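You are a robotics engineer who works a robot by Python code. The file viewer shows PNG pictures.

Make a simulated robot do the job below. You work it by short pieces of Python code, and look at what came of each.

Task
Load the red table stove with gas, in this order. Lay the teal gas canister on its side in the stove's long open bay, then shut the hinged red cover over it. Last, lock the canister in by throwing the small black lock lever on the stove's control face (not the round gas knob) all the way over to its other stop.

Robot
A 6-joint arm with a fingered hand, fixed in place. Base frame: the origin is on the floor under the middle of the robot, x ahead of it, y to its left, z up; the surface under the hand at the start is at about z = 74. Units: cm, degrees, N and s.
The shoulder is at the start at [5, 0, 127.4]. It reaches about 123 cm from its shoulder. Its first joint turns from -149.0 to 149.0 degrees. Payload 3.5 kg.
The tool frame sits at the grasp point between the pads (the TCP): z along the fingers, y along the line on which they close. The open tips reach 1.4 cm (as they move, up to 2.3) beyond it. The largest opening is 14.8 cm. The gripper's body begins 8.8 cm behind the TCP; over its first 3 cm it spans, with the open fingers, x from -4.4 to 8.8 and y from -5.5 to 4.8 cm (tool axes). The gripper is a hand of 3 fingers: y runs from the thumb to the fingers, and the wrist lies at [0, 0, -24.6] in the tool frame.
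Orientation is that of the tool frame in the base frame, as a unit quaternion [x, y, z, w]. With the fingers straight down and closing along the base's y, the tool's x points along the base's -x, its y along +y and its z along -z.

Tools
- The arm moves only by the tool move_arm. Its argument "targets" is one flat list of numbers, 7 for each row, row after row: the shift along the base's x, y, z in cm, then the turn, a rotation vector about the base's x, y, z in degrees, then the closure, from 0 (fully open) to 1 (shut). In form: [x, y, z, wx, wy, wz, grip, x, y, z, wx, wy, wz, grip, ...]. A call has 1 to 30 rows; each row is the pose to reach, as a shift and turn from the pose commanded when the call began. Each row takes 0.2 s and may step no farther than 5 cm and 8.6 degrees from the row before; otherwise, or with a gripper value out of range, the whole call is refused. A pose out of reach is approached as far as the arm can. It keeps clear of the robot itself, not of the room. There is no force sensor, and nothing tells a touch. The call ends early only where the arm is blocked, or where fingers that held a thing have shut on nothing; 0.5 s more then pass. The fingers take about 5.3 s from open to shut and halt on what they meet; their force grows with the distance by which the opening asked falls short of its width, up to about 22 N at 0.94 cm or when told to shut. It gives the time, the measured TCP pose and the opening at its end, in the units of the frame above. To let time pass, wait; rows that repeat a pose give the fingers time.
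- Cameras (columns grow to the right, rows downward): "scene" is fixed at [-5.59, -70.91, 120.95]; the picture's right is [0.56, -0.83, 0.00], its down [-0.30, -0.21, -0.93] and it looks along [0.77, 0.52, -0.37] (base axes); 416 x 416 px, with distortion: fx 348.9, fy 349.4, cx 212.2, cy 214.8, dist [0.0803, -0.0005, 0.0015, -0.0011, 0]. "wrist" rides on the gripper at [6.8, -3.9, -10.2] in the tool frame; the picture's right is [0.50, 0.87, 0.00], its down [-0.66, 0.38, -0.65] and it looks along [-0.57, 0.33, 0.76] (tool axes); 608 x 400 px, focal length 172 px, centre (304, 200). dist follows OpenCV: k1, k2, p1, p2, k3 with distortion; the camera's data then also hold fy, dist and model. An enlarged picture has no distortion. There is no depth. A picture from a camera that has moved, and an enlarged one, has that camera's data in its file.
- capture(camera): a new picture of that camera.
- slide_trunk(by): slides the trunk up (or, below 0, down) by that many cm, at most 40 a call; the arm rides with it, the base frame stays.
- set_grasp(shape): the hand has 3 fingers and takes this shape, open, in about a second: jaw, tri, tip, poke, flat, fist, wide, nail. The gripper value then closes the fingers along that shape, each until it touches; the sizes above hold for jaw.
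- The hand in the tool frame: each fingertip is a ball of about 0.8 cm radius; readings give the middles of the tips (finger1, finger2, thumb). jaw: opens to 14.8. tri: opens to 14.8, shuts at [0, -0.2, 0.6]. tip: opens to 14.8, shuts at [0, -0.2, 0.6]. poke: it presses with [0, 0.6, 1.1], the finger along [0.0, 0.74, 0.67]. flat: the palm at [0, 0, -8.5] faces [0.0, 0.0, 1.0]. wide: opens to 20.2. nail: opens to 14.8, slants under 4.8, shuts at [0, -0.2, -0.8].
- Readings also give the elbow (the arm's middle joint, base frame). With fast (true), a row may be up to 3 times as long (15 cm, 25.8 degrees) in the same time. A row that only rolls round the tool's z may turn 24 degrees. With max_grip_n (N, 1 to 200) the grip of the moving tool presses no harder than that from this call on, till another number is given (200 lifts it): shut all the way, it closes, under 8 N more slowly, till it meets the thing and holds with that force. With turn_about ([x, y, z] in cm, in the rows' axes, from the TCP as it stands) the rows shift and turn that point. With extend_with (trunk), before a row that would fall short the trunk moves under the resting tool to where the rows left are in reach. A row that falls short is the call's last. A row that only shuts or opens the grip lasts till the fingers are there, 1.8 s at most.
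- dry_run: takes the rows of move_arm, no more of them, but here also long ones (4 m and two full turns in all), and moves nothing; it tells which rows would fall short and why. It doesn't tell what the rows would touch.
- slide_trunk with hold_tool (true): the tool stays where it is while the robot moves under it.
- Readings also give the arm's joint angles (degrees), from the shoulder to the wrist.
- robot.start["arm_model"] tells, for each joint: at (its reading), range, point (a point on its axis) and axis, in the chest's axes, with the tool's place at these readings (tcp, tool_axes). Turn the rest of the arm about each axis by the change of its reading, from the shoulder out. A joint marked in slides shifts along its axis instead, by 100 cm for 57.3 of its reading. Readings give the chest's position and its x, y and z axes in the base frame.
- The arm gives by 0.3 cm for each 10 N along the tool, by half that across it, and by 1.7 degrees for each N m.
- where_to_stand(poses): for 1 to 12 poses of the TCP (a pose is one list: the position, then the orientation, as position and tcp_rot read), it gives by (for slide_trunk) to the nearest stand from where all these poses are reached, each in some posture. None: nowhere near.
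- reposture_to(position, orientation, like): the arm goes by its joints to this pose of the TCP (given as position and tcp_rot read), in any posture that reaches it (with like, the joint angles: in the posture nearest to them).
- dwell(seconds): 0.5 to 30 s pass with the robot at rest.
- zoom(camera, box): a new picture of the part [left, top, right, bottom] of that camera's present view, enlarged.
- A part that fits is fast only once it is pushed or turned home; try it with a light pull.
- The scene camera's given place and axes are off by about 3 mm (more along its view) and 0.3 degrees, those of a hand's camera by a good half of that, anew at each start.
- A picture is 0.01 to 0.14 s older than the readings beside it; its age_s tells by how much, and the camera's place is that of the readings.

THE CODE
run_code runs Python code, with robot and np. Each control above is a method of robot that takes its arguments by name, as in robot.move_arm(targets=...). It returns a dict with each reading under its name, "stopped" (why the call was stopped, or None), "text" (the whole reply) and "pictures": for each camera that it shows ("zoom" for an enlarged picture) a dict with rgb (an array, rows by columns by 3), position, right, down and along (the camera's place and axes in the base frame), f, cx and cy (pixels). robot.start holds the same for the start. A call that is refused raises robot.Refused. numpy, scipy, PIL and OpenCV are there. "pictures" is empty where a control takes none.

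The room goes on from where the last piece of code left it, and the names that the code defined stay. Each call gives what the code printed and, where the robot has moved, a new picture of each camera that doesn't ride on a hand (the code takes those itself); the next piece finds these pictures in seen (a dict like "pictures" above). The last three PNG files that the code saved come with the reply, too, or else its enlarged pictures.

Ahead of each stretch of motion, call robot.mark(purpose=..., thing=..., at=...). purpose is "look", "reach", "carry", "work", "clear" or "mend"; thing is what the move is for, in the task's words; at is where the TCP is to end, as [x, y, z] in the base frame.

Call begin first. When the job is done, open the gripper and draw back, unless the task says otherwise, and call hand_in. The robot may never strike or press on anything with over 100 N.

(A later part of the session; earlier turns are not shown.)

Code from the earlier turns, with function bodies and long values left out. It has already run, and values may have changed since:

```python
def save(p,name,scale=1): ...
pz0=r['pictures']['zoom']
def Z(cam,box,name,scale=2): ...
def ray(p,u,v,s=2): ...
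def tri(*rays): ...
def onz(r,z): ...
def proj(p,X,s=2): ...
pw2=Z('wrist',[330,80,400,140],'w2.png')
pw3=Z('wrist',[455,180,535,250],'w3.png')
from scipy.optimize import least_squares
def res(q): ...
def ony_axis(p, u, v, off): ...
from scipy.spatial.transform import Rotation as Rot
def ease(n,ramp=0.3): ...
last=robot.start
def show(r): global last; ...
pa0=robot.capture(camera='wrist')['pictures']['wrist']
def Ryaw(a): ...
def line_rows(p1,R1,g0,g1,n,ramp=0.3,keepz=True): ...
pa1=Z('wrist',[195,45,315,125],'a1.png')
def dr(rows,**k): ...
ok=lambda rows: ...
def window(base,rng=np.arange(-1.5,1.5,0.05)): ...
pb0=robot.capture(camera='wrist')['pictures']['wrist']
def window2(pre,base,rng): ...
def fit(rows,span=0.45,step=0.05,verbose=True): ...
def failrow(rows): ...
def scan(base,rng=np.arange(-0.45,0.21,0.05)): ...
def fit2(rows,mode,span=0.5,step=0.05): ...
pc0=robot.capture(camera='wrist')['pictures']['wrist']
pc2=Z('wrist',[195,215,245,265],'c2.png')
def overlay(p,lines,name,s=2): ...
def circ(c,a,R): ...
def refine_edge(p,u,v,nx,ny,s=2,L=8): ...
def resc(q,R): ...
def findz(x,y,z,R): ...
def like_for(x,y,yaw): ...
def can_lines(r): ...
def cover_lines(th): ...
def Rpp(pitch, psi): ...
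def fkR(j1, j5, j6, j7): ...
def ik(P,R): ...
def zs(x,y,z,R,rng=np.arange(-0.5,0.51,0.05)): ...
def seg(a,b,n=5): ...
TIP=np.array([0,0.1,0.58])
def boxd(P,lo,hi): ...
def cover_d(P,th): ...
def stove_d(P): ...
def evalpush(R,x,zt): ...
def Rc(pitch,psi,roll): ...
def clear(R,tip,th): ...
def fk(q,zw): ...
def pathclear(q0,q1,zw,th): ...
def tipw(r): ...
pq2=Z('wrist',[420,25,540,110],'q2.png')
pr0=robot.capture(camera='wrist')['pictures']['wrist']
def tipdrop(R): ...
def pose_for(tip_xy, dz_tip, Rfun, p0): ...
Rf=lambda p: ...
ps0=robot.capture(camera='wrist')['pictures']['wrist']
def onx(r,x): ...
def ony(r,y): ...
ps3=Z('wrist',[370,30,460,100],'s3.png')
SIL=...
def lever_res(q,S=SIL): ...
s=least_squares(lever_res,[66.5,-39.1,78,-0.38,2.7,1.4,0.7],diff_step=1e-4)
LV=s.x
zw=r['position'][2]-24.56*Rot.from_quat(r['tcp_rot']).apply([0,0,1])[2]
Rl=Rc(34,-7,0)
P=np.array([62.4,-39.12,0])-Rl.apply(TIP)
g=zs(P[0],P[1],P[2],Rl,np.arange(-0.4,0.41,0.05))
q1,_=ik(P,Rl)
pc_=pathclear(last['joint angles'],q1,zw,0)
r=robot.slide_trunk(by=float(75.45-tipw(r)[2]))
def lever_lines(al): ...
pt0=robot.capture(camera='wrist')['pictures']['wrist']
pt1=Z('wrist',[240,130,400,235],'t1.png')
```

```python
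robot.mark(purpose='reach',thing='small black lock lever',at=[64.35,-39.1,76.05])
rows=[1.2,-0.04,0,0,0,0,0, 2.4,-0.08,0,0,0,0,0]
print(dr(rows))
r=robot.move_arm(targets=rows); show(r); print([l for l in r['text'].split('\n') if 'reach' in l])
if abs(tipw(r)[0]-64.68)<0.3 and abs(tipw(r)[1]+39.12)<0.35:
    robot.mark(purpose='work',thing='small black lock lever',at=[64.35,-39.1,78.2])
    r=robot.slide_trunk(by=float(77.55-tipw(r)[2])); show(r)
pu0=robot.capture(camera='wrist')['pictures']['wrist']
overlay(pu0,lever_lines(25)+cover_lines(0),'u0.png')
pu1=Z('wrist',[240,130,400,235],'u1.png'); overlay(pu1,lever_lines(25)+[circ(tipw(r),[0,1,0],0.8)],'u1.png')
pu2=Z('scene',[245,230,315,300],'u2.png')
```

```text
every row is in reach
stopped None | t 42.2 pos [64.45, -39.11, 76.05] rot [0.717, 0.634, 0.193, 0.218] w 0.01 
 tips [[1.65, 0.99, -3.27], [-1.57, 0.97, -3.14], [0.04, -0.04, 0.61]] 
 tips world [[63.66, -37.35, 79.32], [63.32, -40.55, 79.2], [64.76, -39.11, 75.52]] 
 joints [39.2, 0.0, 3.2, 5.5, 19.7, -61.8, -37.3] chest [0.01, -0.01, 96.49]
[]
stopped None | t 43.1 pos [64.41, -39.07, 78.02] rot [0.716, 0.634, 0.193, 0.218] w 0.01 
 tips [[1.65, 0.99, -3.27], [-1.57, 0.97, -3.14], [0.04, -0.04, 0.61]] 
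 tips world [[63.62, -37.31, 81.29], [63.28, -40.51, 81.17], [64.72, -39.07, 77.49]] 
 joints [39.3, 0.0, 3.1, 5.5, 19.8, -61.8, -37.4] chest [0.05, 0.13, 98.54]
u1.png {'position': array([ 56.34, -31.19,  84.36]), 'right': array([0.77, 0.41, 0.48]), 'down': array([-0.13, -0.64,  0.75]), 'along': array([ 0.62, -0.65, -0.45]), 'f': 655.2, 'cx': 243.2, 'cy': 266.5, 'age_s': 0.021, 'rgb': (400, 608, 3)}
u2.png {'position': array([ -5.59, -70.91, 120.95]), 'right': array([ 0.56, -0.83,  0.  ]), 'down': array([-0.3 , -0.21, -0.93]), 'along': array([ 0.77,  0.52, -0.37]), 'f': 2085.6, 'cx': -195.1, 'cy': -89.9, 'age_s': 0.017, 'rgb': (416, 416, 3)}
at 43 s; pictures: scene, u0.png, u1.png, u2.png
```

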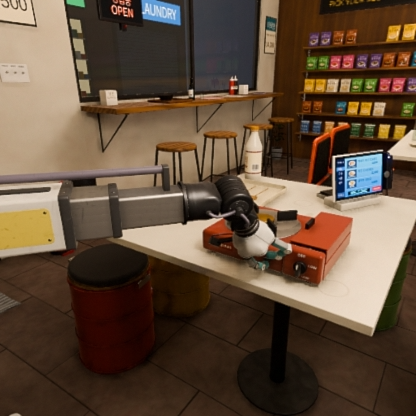

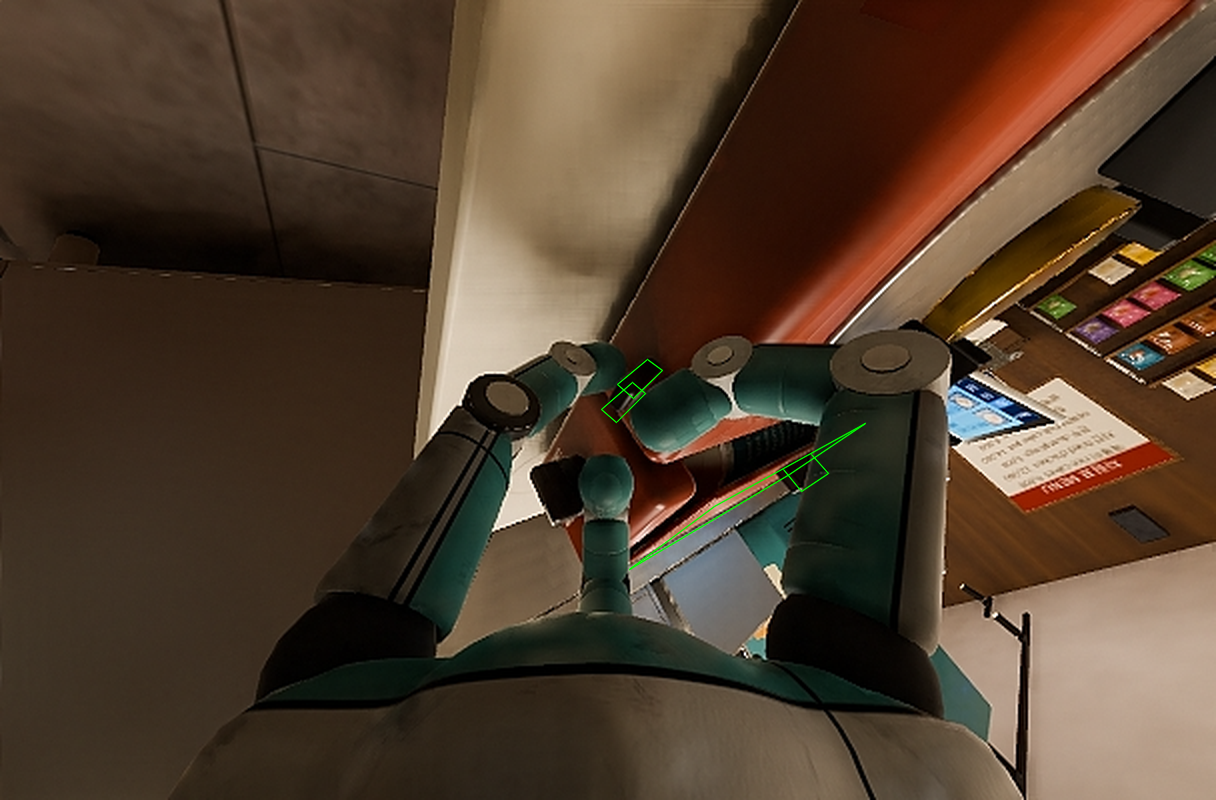

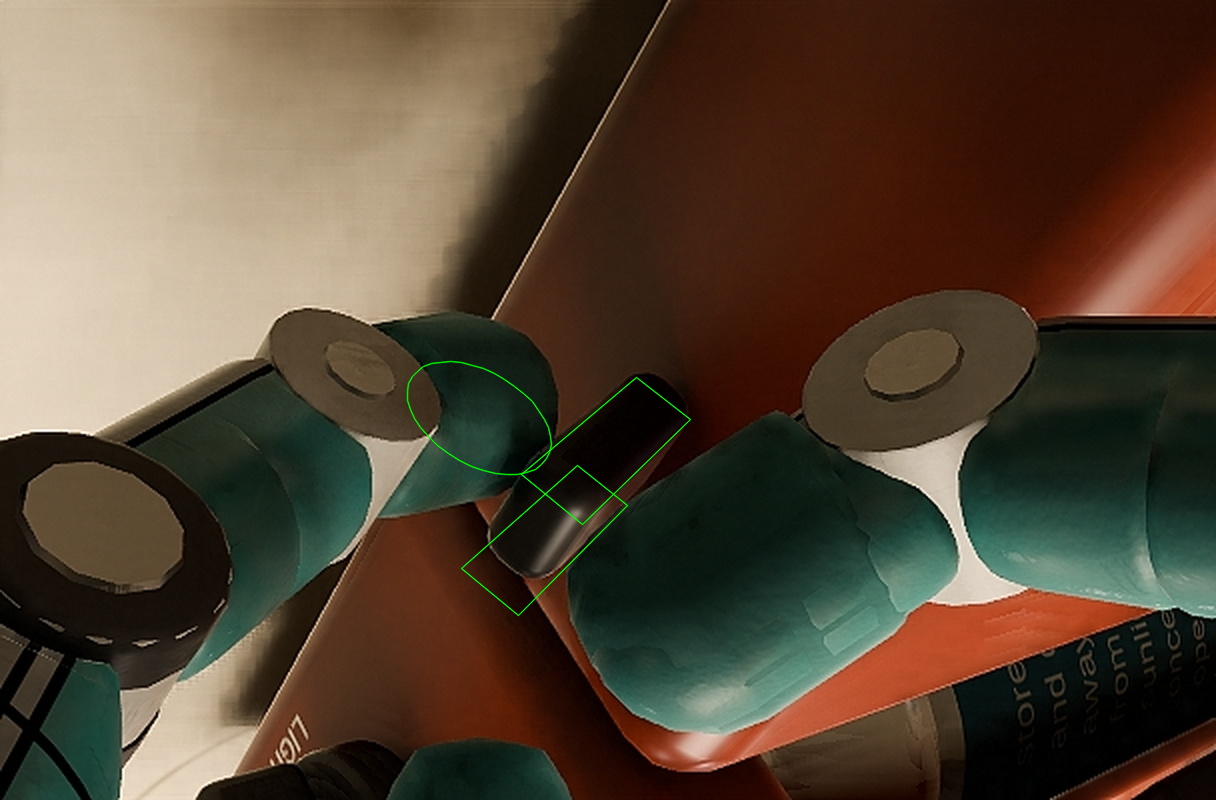

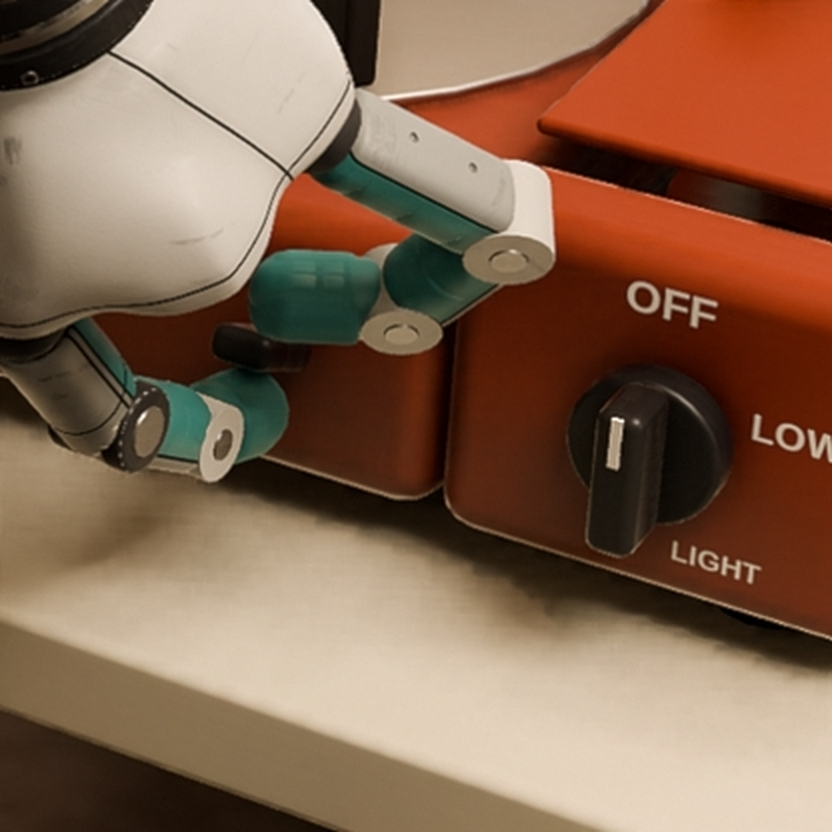

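```python
S1=[(pu1,[(640,375),(660,375),(680,390),(687,410),(675,437),(640,480),(555,570),(535,577),(510,568),(492,550),(490,530),(505,500),(535,462),(590,412)])]
def fit_angle(S):
    s=least_squares(lambda q: lever_res(np.r_[q[0],LV[1],q[1],q[2],LV[4:]],S),[66.5,78.0,0.4],diff_step=1e-4); print('base',s.x[:2],'angle',np.degrees(s.x[2]),np.std(s.fun))
fit_angle(S1)
robot.mark(purpose='work',thing='small black lock lever',at=[64.4,-39.1,78.35])
r=robot.slide_trunk(by=0.3); show(r)
pv1=Z('wrist',[240,130,400,235],'v1.png'); overlay(pv1,lever_lines(25)+[circ(tipw(r),[0,1,0],0.8)],'v1.png')
pv2=Z('scene',[245,230,315,300],'v2.png')
```

```text
base [66.87 77.82] angle 24.45943844219264 0.020373632308780455
stopped None | t 43.8 pos [64.43, -39.2, 78.41] rot [0.716, 0.634, 0.193, 0.218] w 0.01 
 tips [[1.65, 0.99, -3.27], [-1.57, 0.97, -3.14], [0.01, -0.13, 0.72]] 
 tips world [[63.64, -37.44, 81.68], [63.3, -40.64, 81.56], [64.72, -39.23, 77.74]] 
 joints [39.3, 0.0, 3.2, 5.5, 19.8, -61.8, -37.4] chest [-0.08, -0.09, 98.68]
v1.png {'position': array([ 56.34, -31.21,  84.6 ]), 'right': array([0.77, 0.41, 0.48]), 'down': array([-0.13, -0.64,  0.75]), 'along': array([ 0.62, -0.65, -0.44]), 'f': 655.2, 'cx': 243.2, 'cy': 266.5, 'age_s': 0.022, 'rgb': (400, 608, 3)}
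v2.png {'position': array([ -5.59, -70.91, 120.95]), 'right': array([ 0.56, -0.83,  0.  ]), 'down': array([-0.3 , -0.21, -0.93]), 'along': array([ 0.77,  0.52, -0.37]), 'f': 2085.6, 'cx': -195.1, 'cy': -89.9, 'age_s': 0.018, 'rgb': (416, 416, 3)}
at 44 s; pictures: scene, v1.png, v2.png
```

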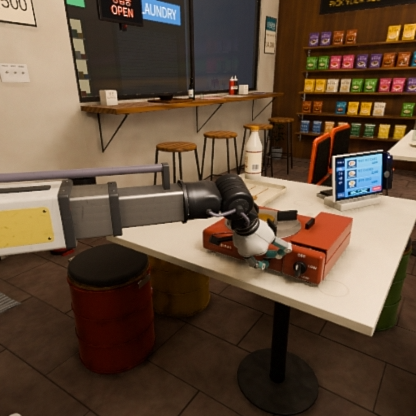

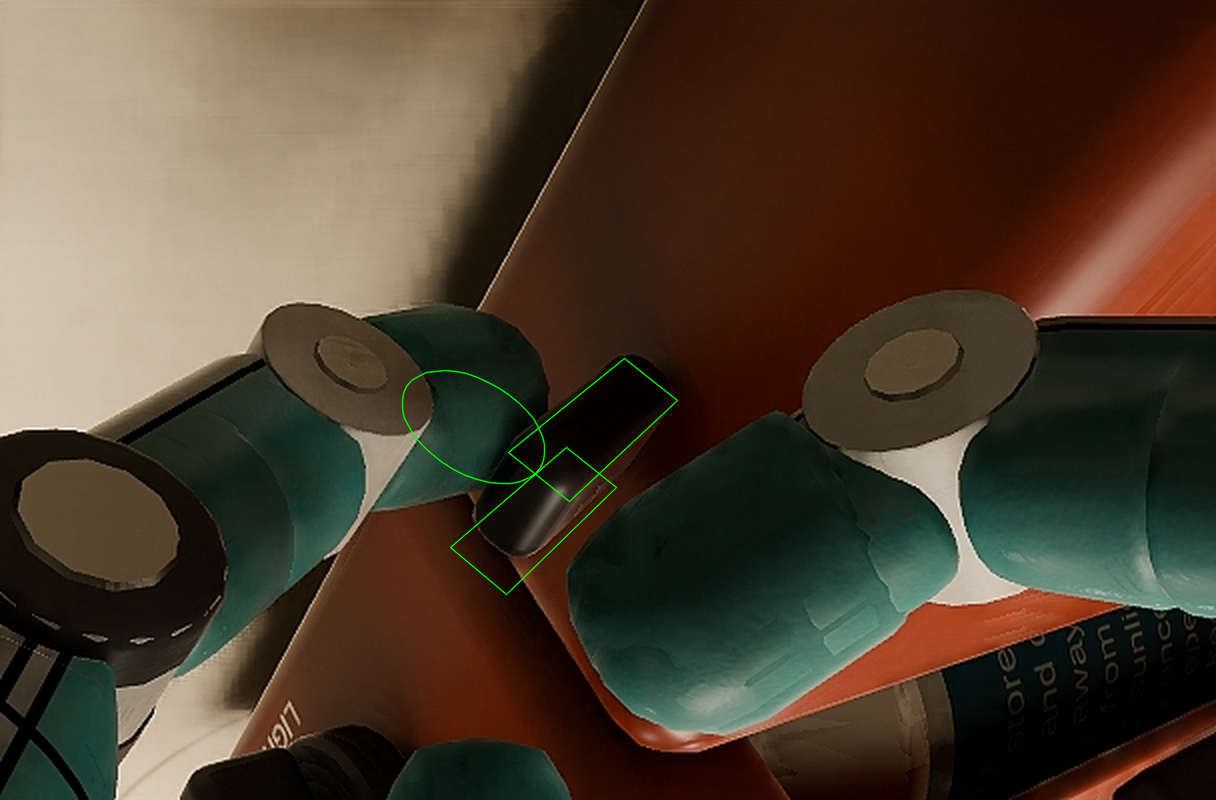

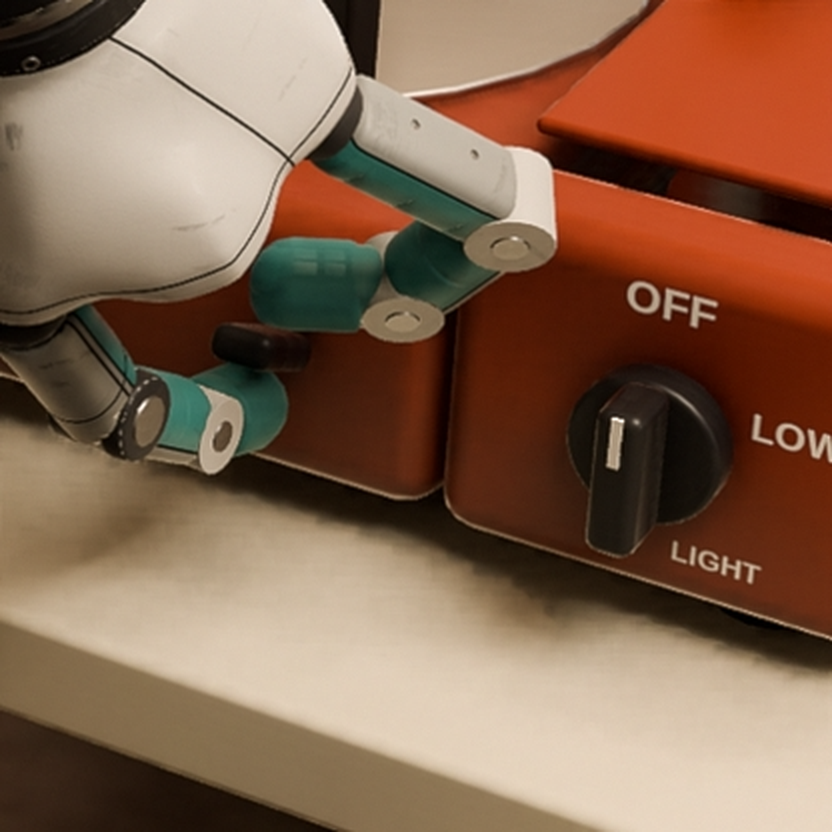

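```python
for D in [8,7,6,5,4]:
    rows=[]
    for s_ in ease(3,0.3): rows+=[float(-D*s_),0,0,0,0,0,0]
    t=dr(rows); print(D,t[:100])
    if t.startswith('every'): break
robot.mark(purpose='clear',thing='small black lock lever',at=[64.4-D,-39.2,78.4])
r=robot.move_arm(targets=rows); show(r); print([l for l in r['text'].split('\n') if 'reach' in l])
px2=Z('scene',[245,230,315,300],'x2.png')
```

```text
8 every row is in reach
stopped None | t 44.8 pos [56.46, -39.08, 78.47] rot [0.715, 0.634, 0.196, 0.22] w 0.01 
 tips [[1.65, 0.99, -3.27], [-1.57, 0.97, -3.14], [0.08, 0.03, 0.61]] 
 tips world [[55.64, -37.32, 81.73], [55.31, -40.53, 81.61], [56.84, -39.04, 77.98]] 
 joints [44.8, 0.0, 1.5, 3.8, 22.6, -63.7, -43.2] chest [-0.08, -0.08, 98.68]
[]
x2.png {'position': array([ -5.59, -70.91, 120.95]), 'right': array([ 0.56, -0.83,  0.  ]), 'down': array([-0.3 , -0.21, -0.93]), 'along': array([ 0.77,  0.52, -0.37]), 'f': 2085.6, 'cx': -195.1, 'cy': -89.9, 'age_s': 0.024, 'rgb': (416, 416, 3)}
at 45 s; pictures: scene, x2.png
```

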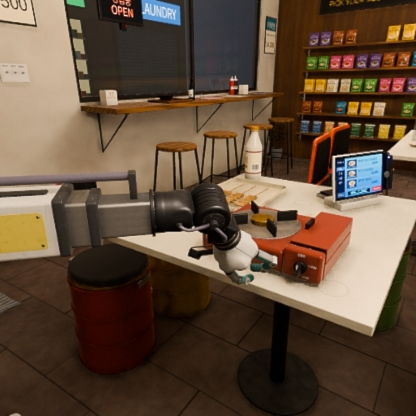

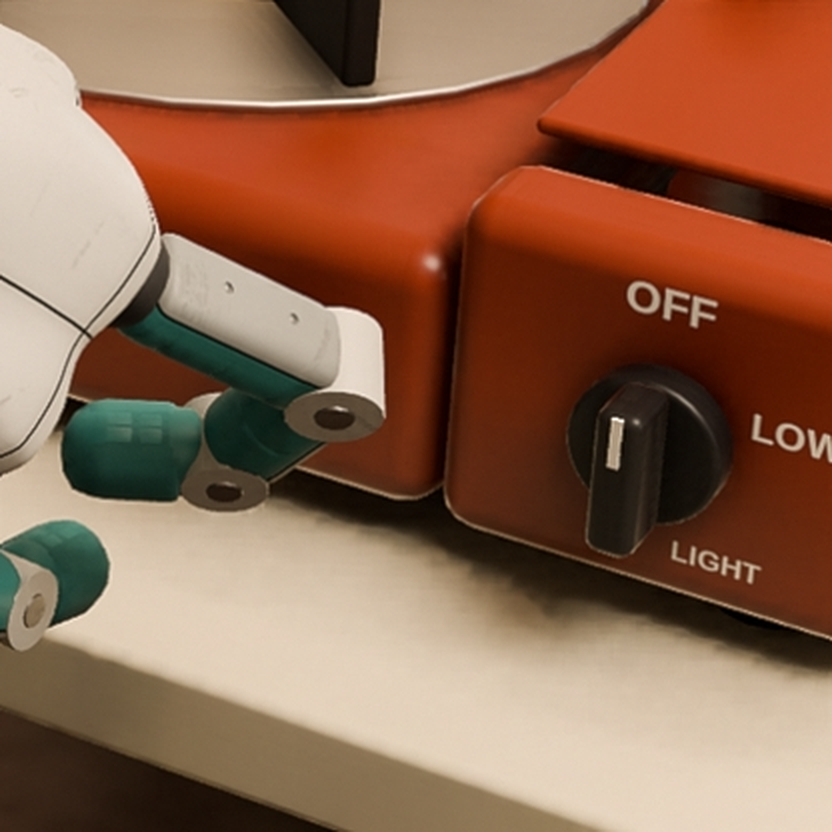

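```python
robot.mark(purpose='clear',thing='red table stove',at=[56.5,-39.1,98.5])
r=robot.slide_trunk(by=20); show(r)
r=robot.set_grasp(shape='jaw'); show(r)
py2=Z('scene',[245,230,315,300],'y2.png')
py1=Z('scene',[190,150,400,330],'y1.png')
py0=robot.capture(camera='wrist')['pictures']['wrist']; save(py0,'y0.png',2)
```

```text
stopped None | t 47.4 pos [56.4, -39.18, 98.42] rot [0.716, 0.634, 0.194, 0.219] w 0.01 
 tips [[1.65, 0.99, -3.27], [-1.57, 0.97, -3.14], [0.08, 0.03, 0.61]] 
 tips world [[55.6, -37.42, 101.68], [55.26, -40.62, 101.57], [56.77, -39.14, 97.93]] 
 joints [44.7, 0.0, 1.5, 3.8, 22.4, -63.8, -43.1] chest [-0.0, 0.02, 118.84]
stopped None | t 48.3 pos [56.43, -39.05, 98.28] rot [0.716, 0.634, 0.194, 0.219] w 14.78 
 tips [[6.94, 4.04, 0.65], [-6.89, 4.0, 0.67], [0.05, -7.88, 0.83]] 
 tips world [[60.95, -32.61, 100.0], [59.26, -46.34, 99.96], [50.41, -38.27, 93.18]] 
 joints [44.8, 0.0, 1.5, 3.8, 22.5, -63.8, -43.1] chest [0.06, -0.06, 118.78]
y2.png {'position': array([ -5.59, -70.91, 120.95]), 'right': array([ 0.56, -0.83,  0.  ]), 'down': array([-0.3 , -0.21, -0.93]), 'along': array([ 0.77,  0.52, -0.37]), 'f': 2085.6, 'cx': -195.1, 'cy': -89.9, 'age_s': 0.046, 'rgb': (416, 416, 3)}
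y1.png {'position': array([ -5.59, -70.91, 120.95]), 'right': array([ 0.56, -0.83,  0.  ]), 'down': array([-0.3 , -0.21, -0.93]), 'along': array([ 0.77,  0.52, -0.37]), 'f': 704.2, 'cx': 44.6, 'cy': 158.1, 'age_s': 0.046, 'rgb': (416, 416, 3)}
at 48 s; pictures: scene, y2.png, y1.png, y0.png
```

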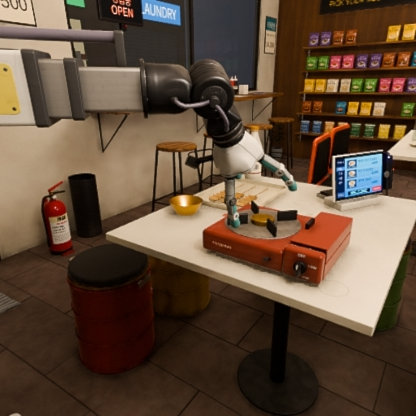

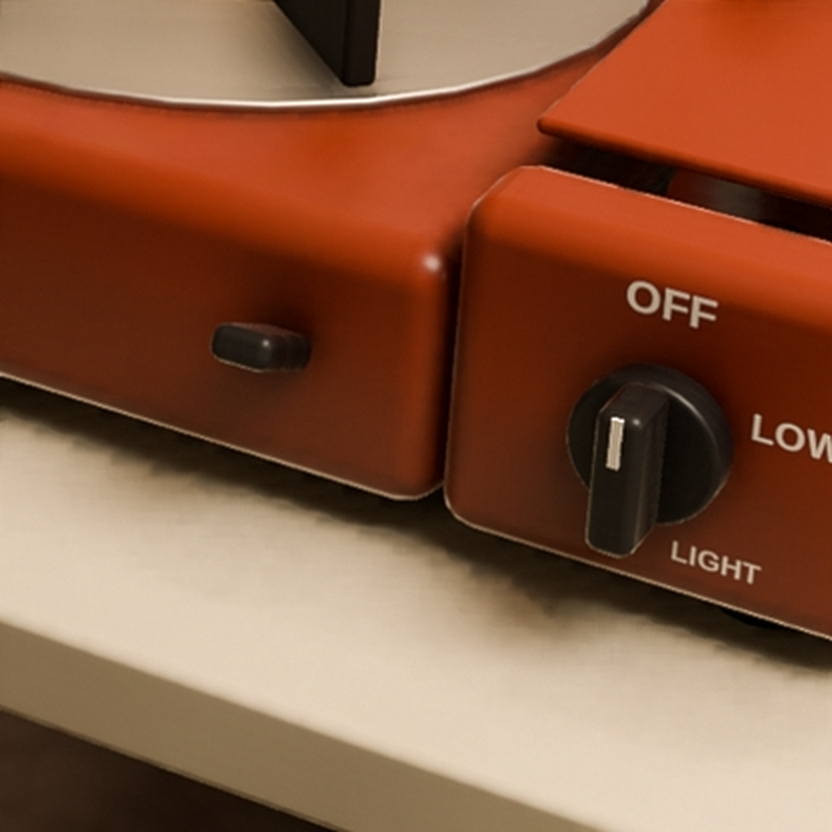

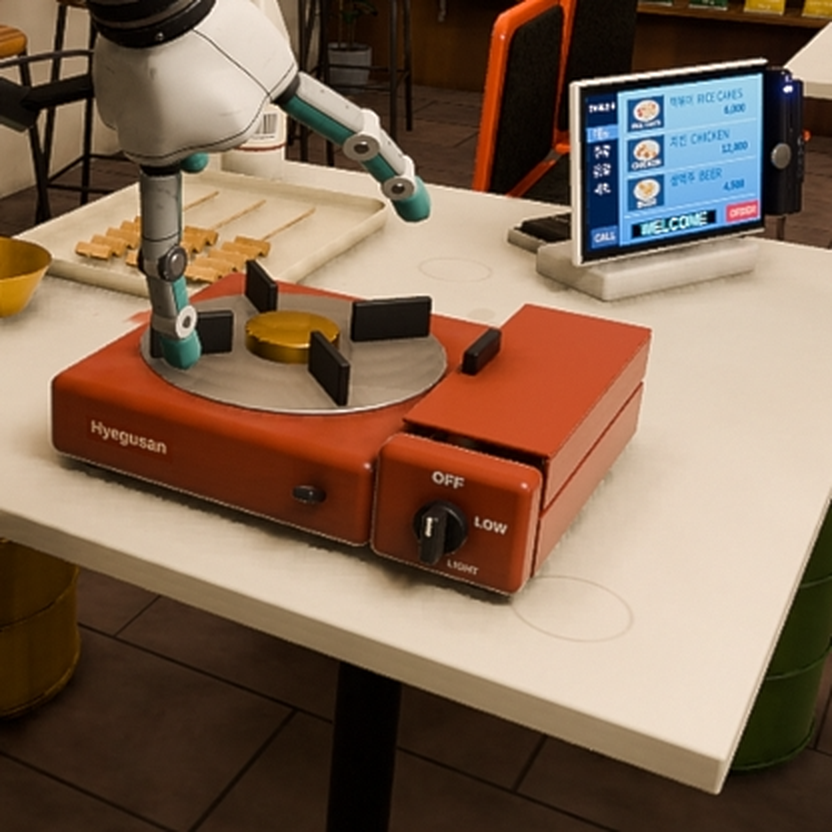

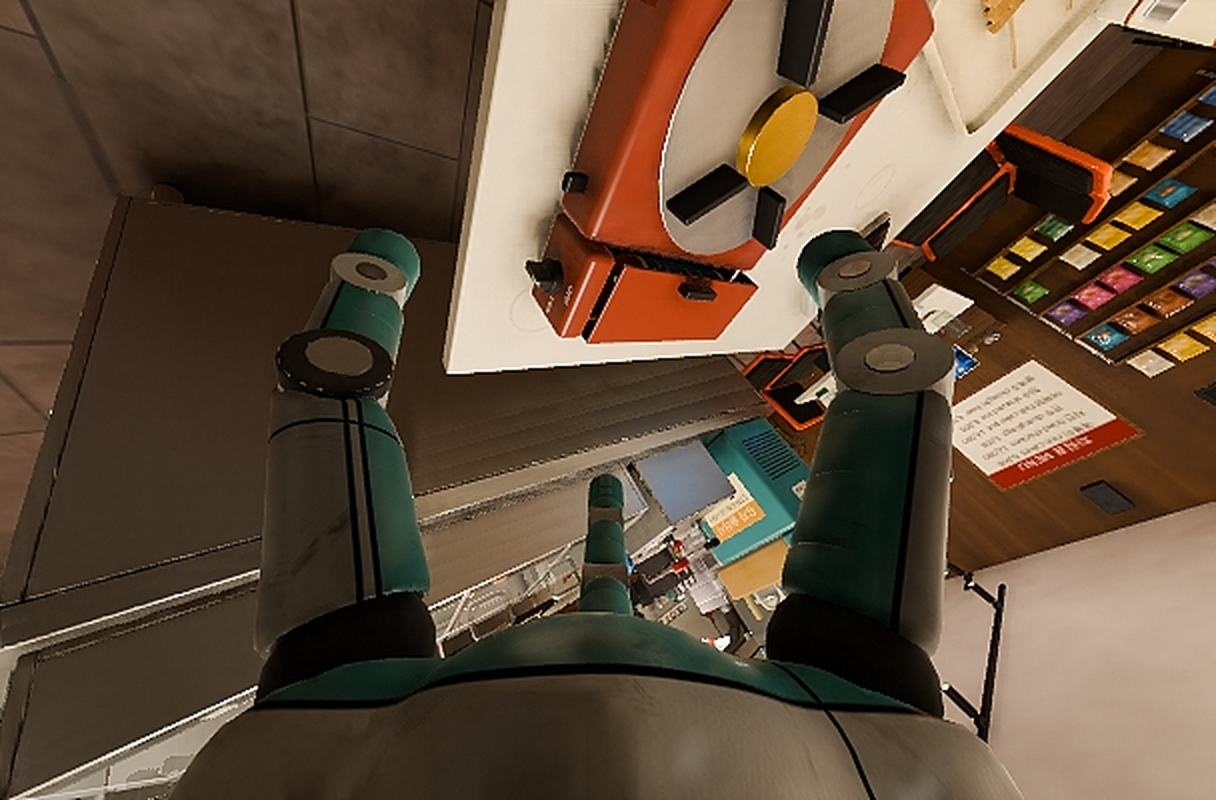

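Request:
hand_in()

```text
Handed in.
```

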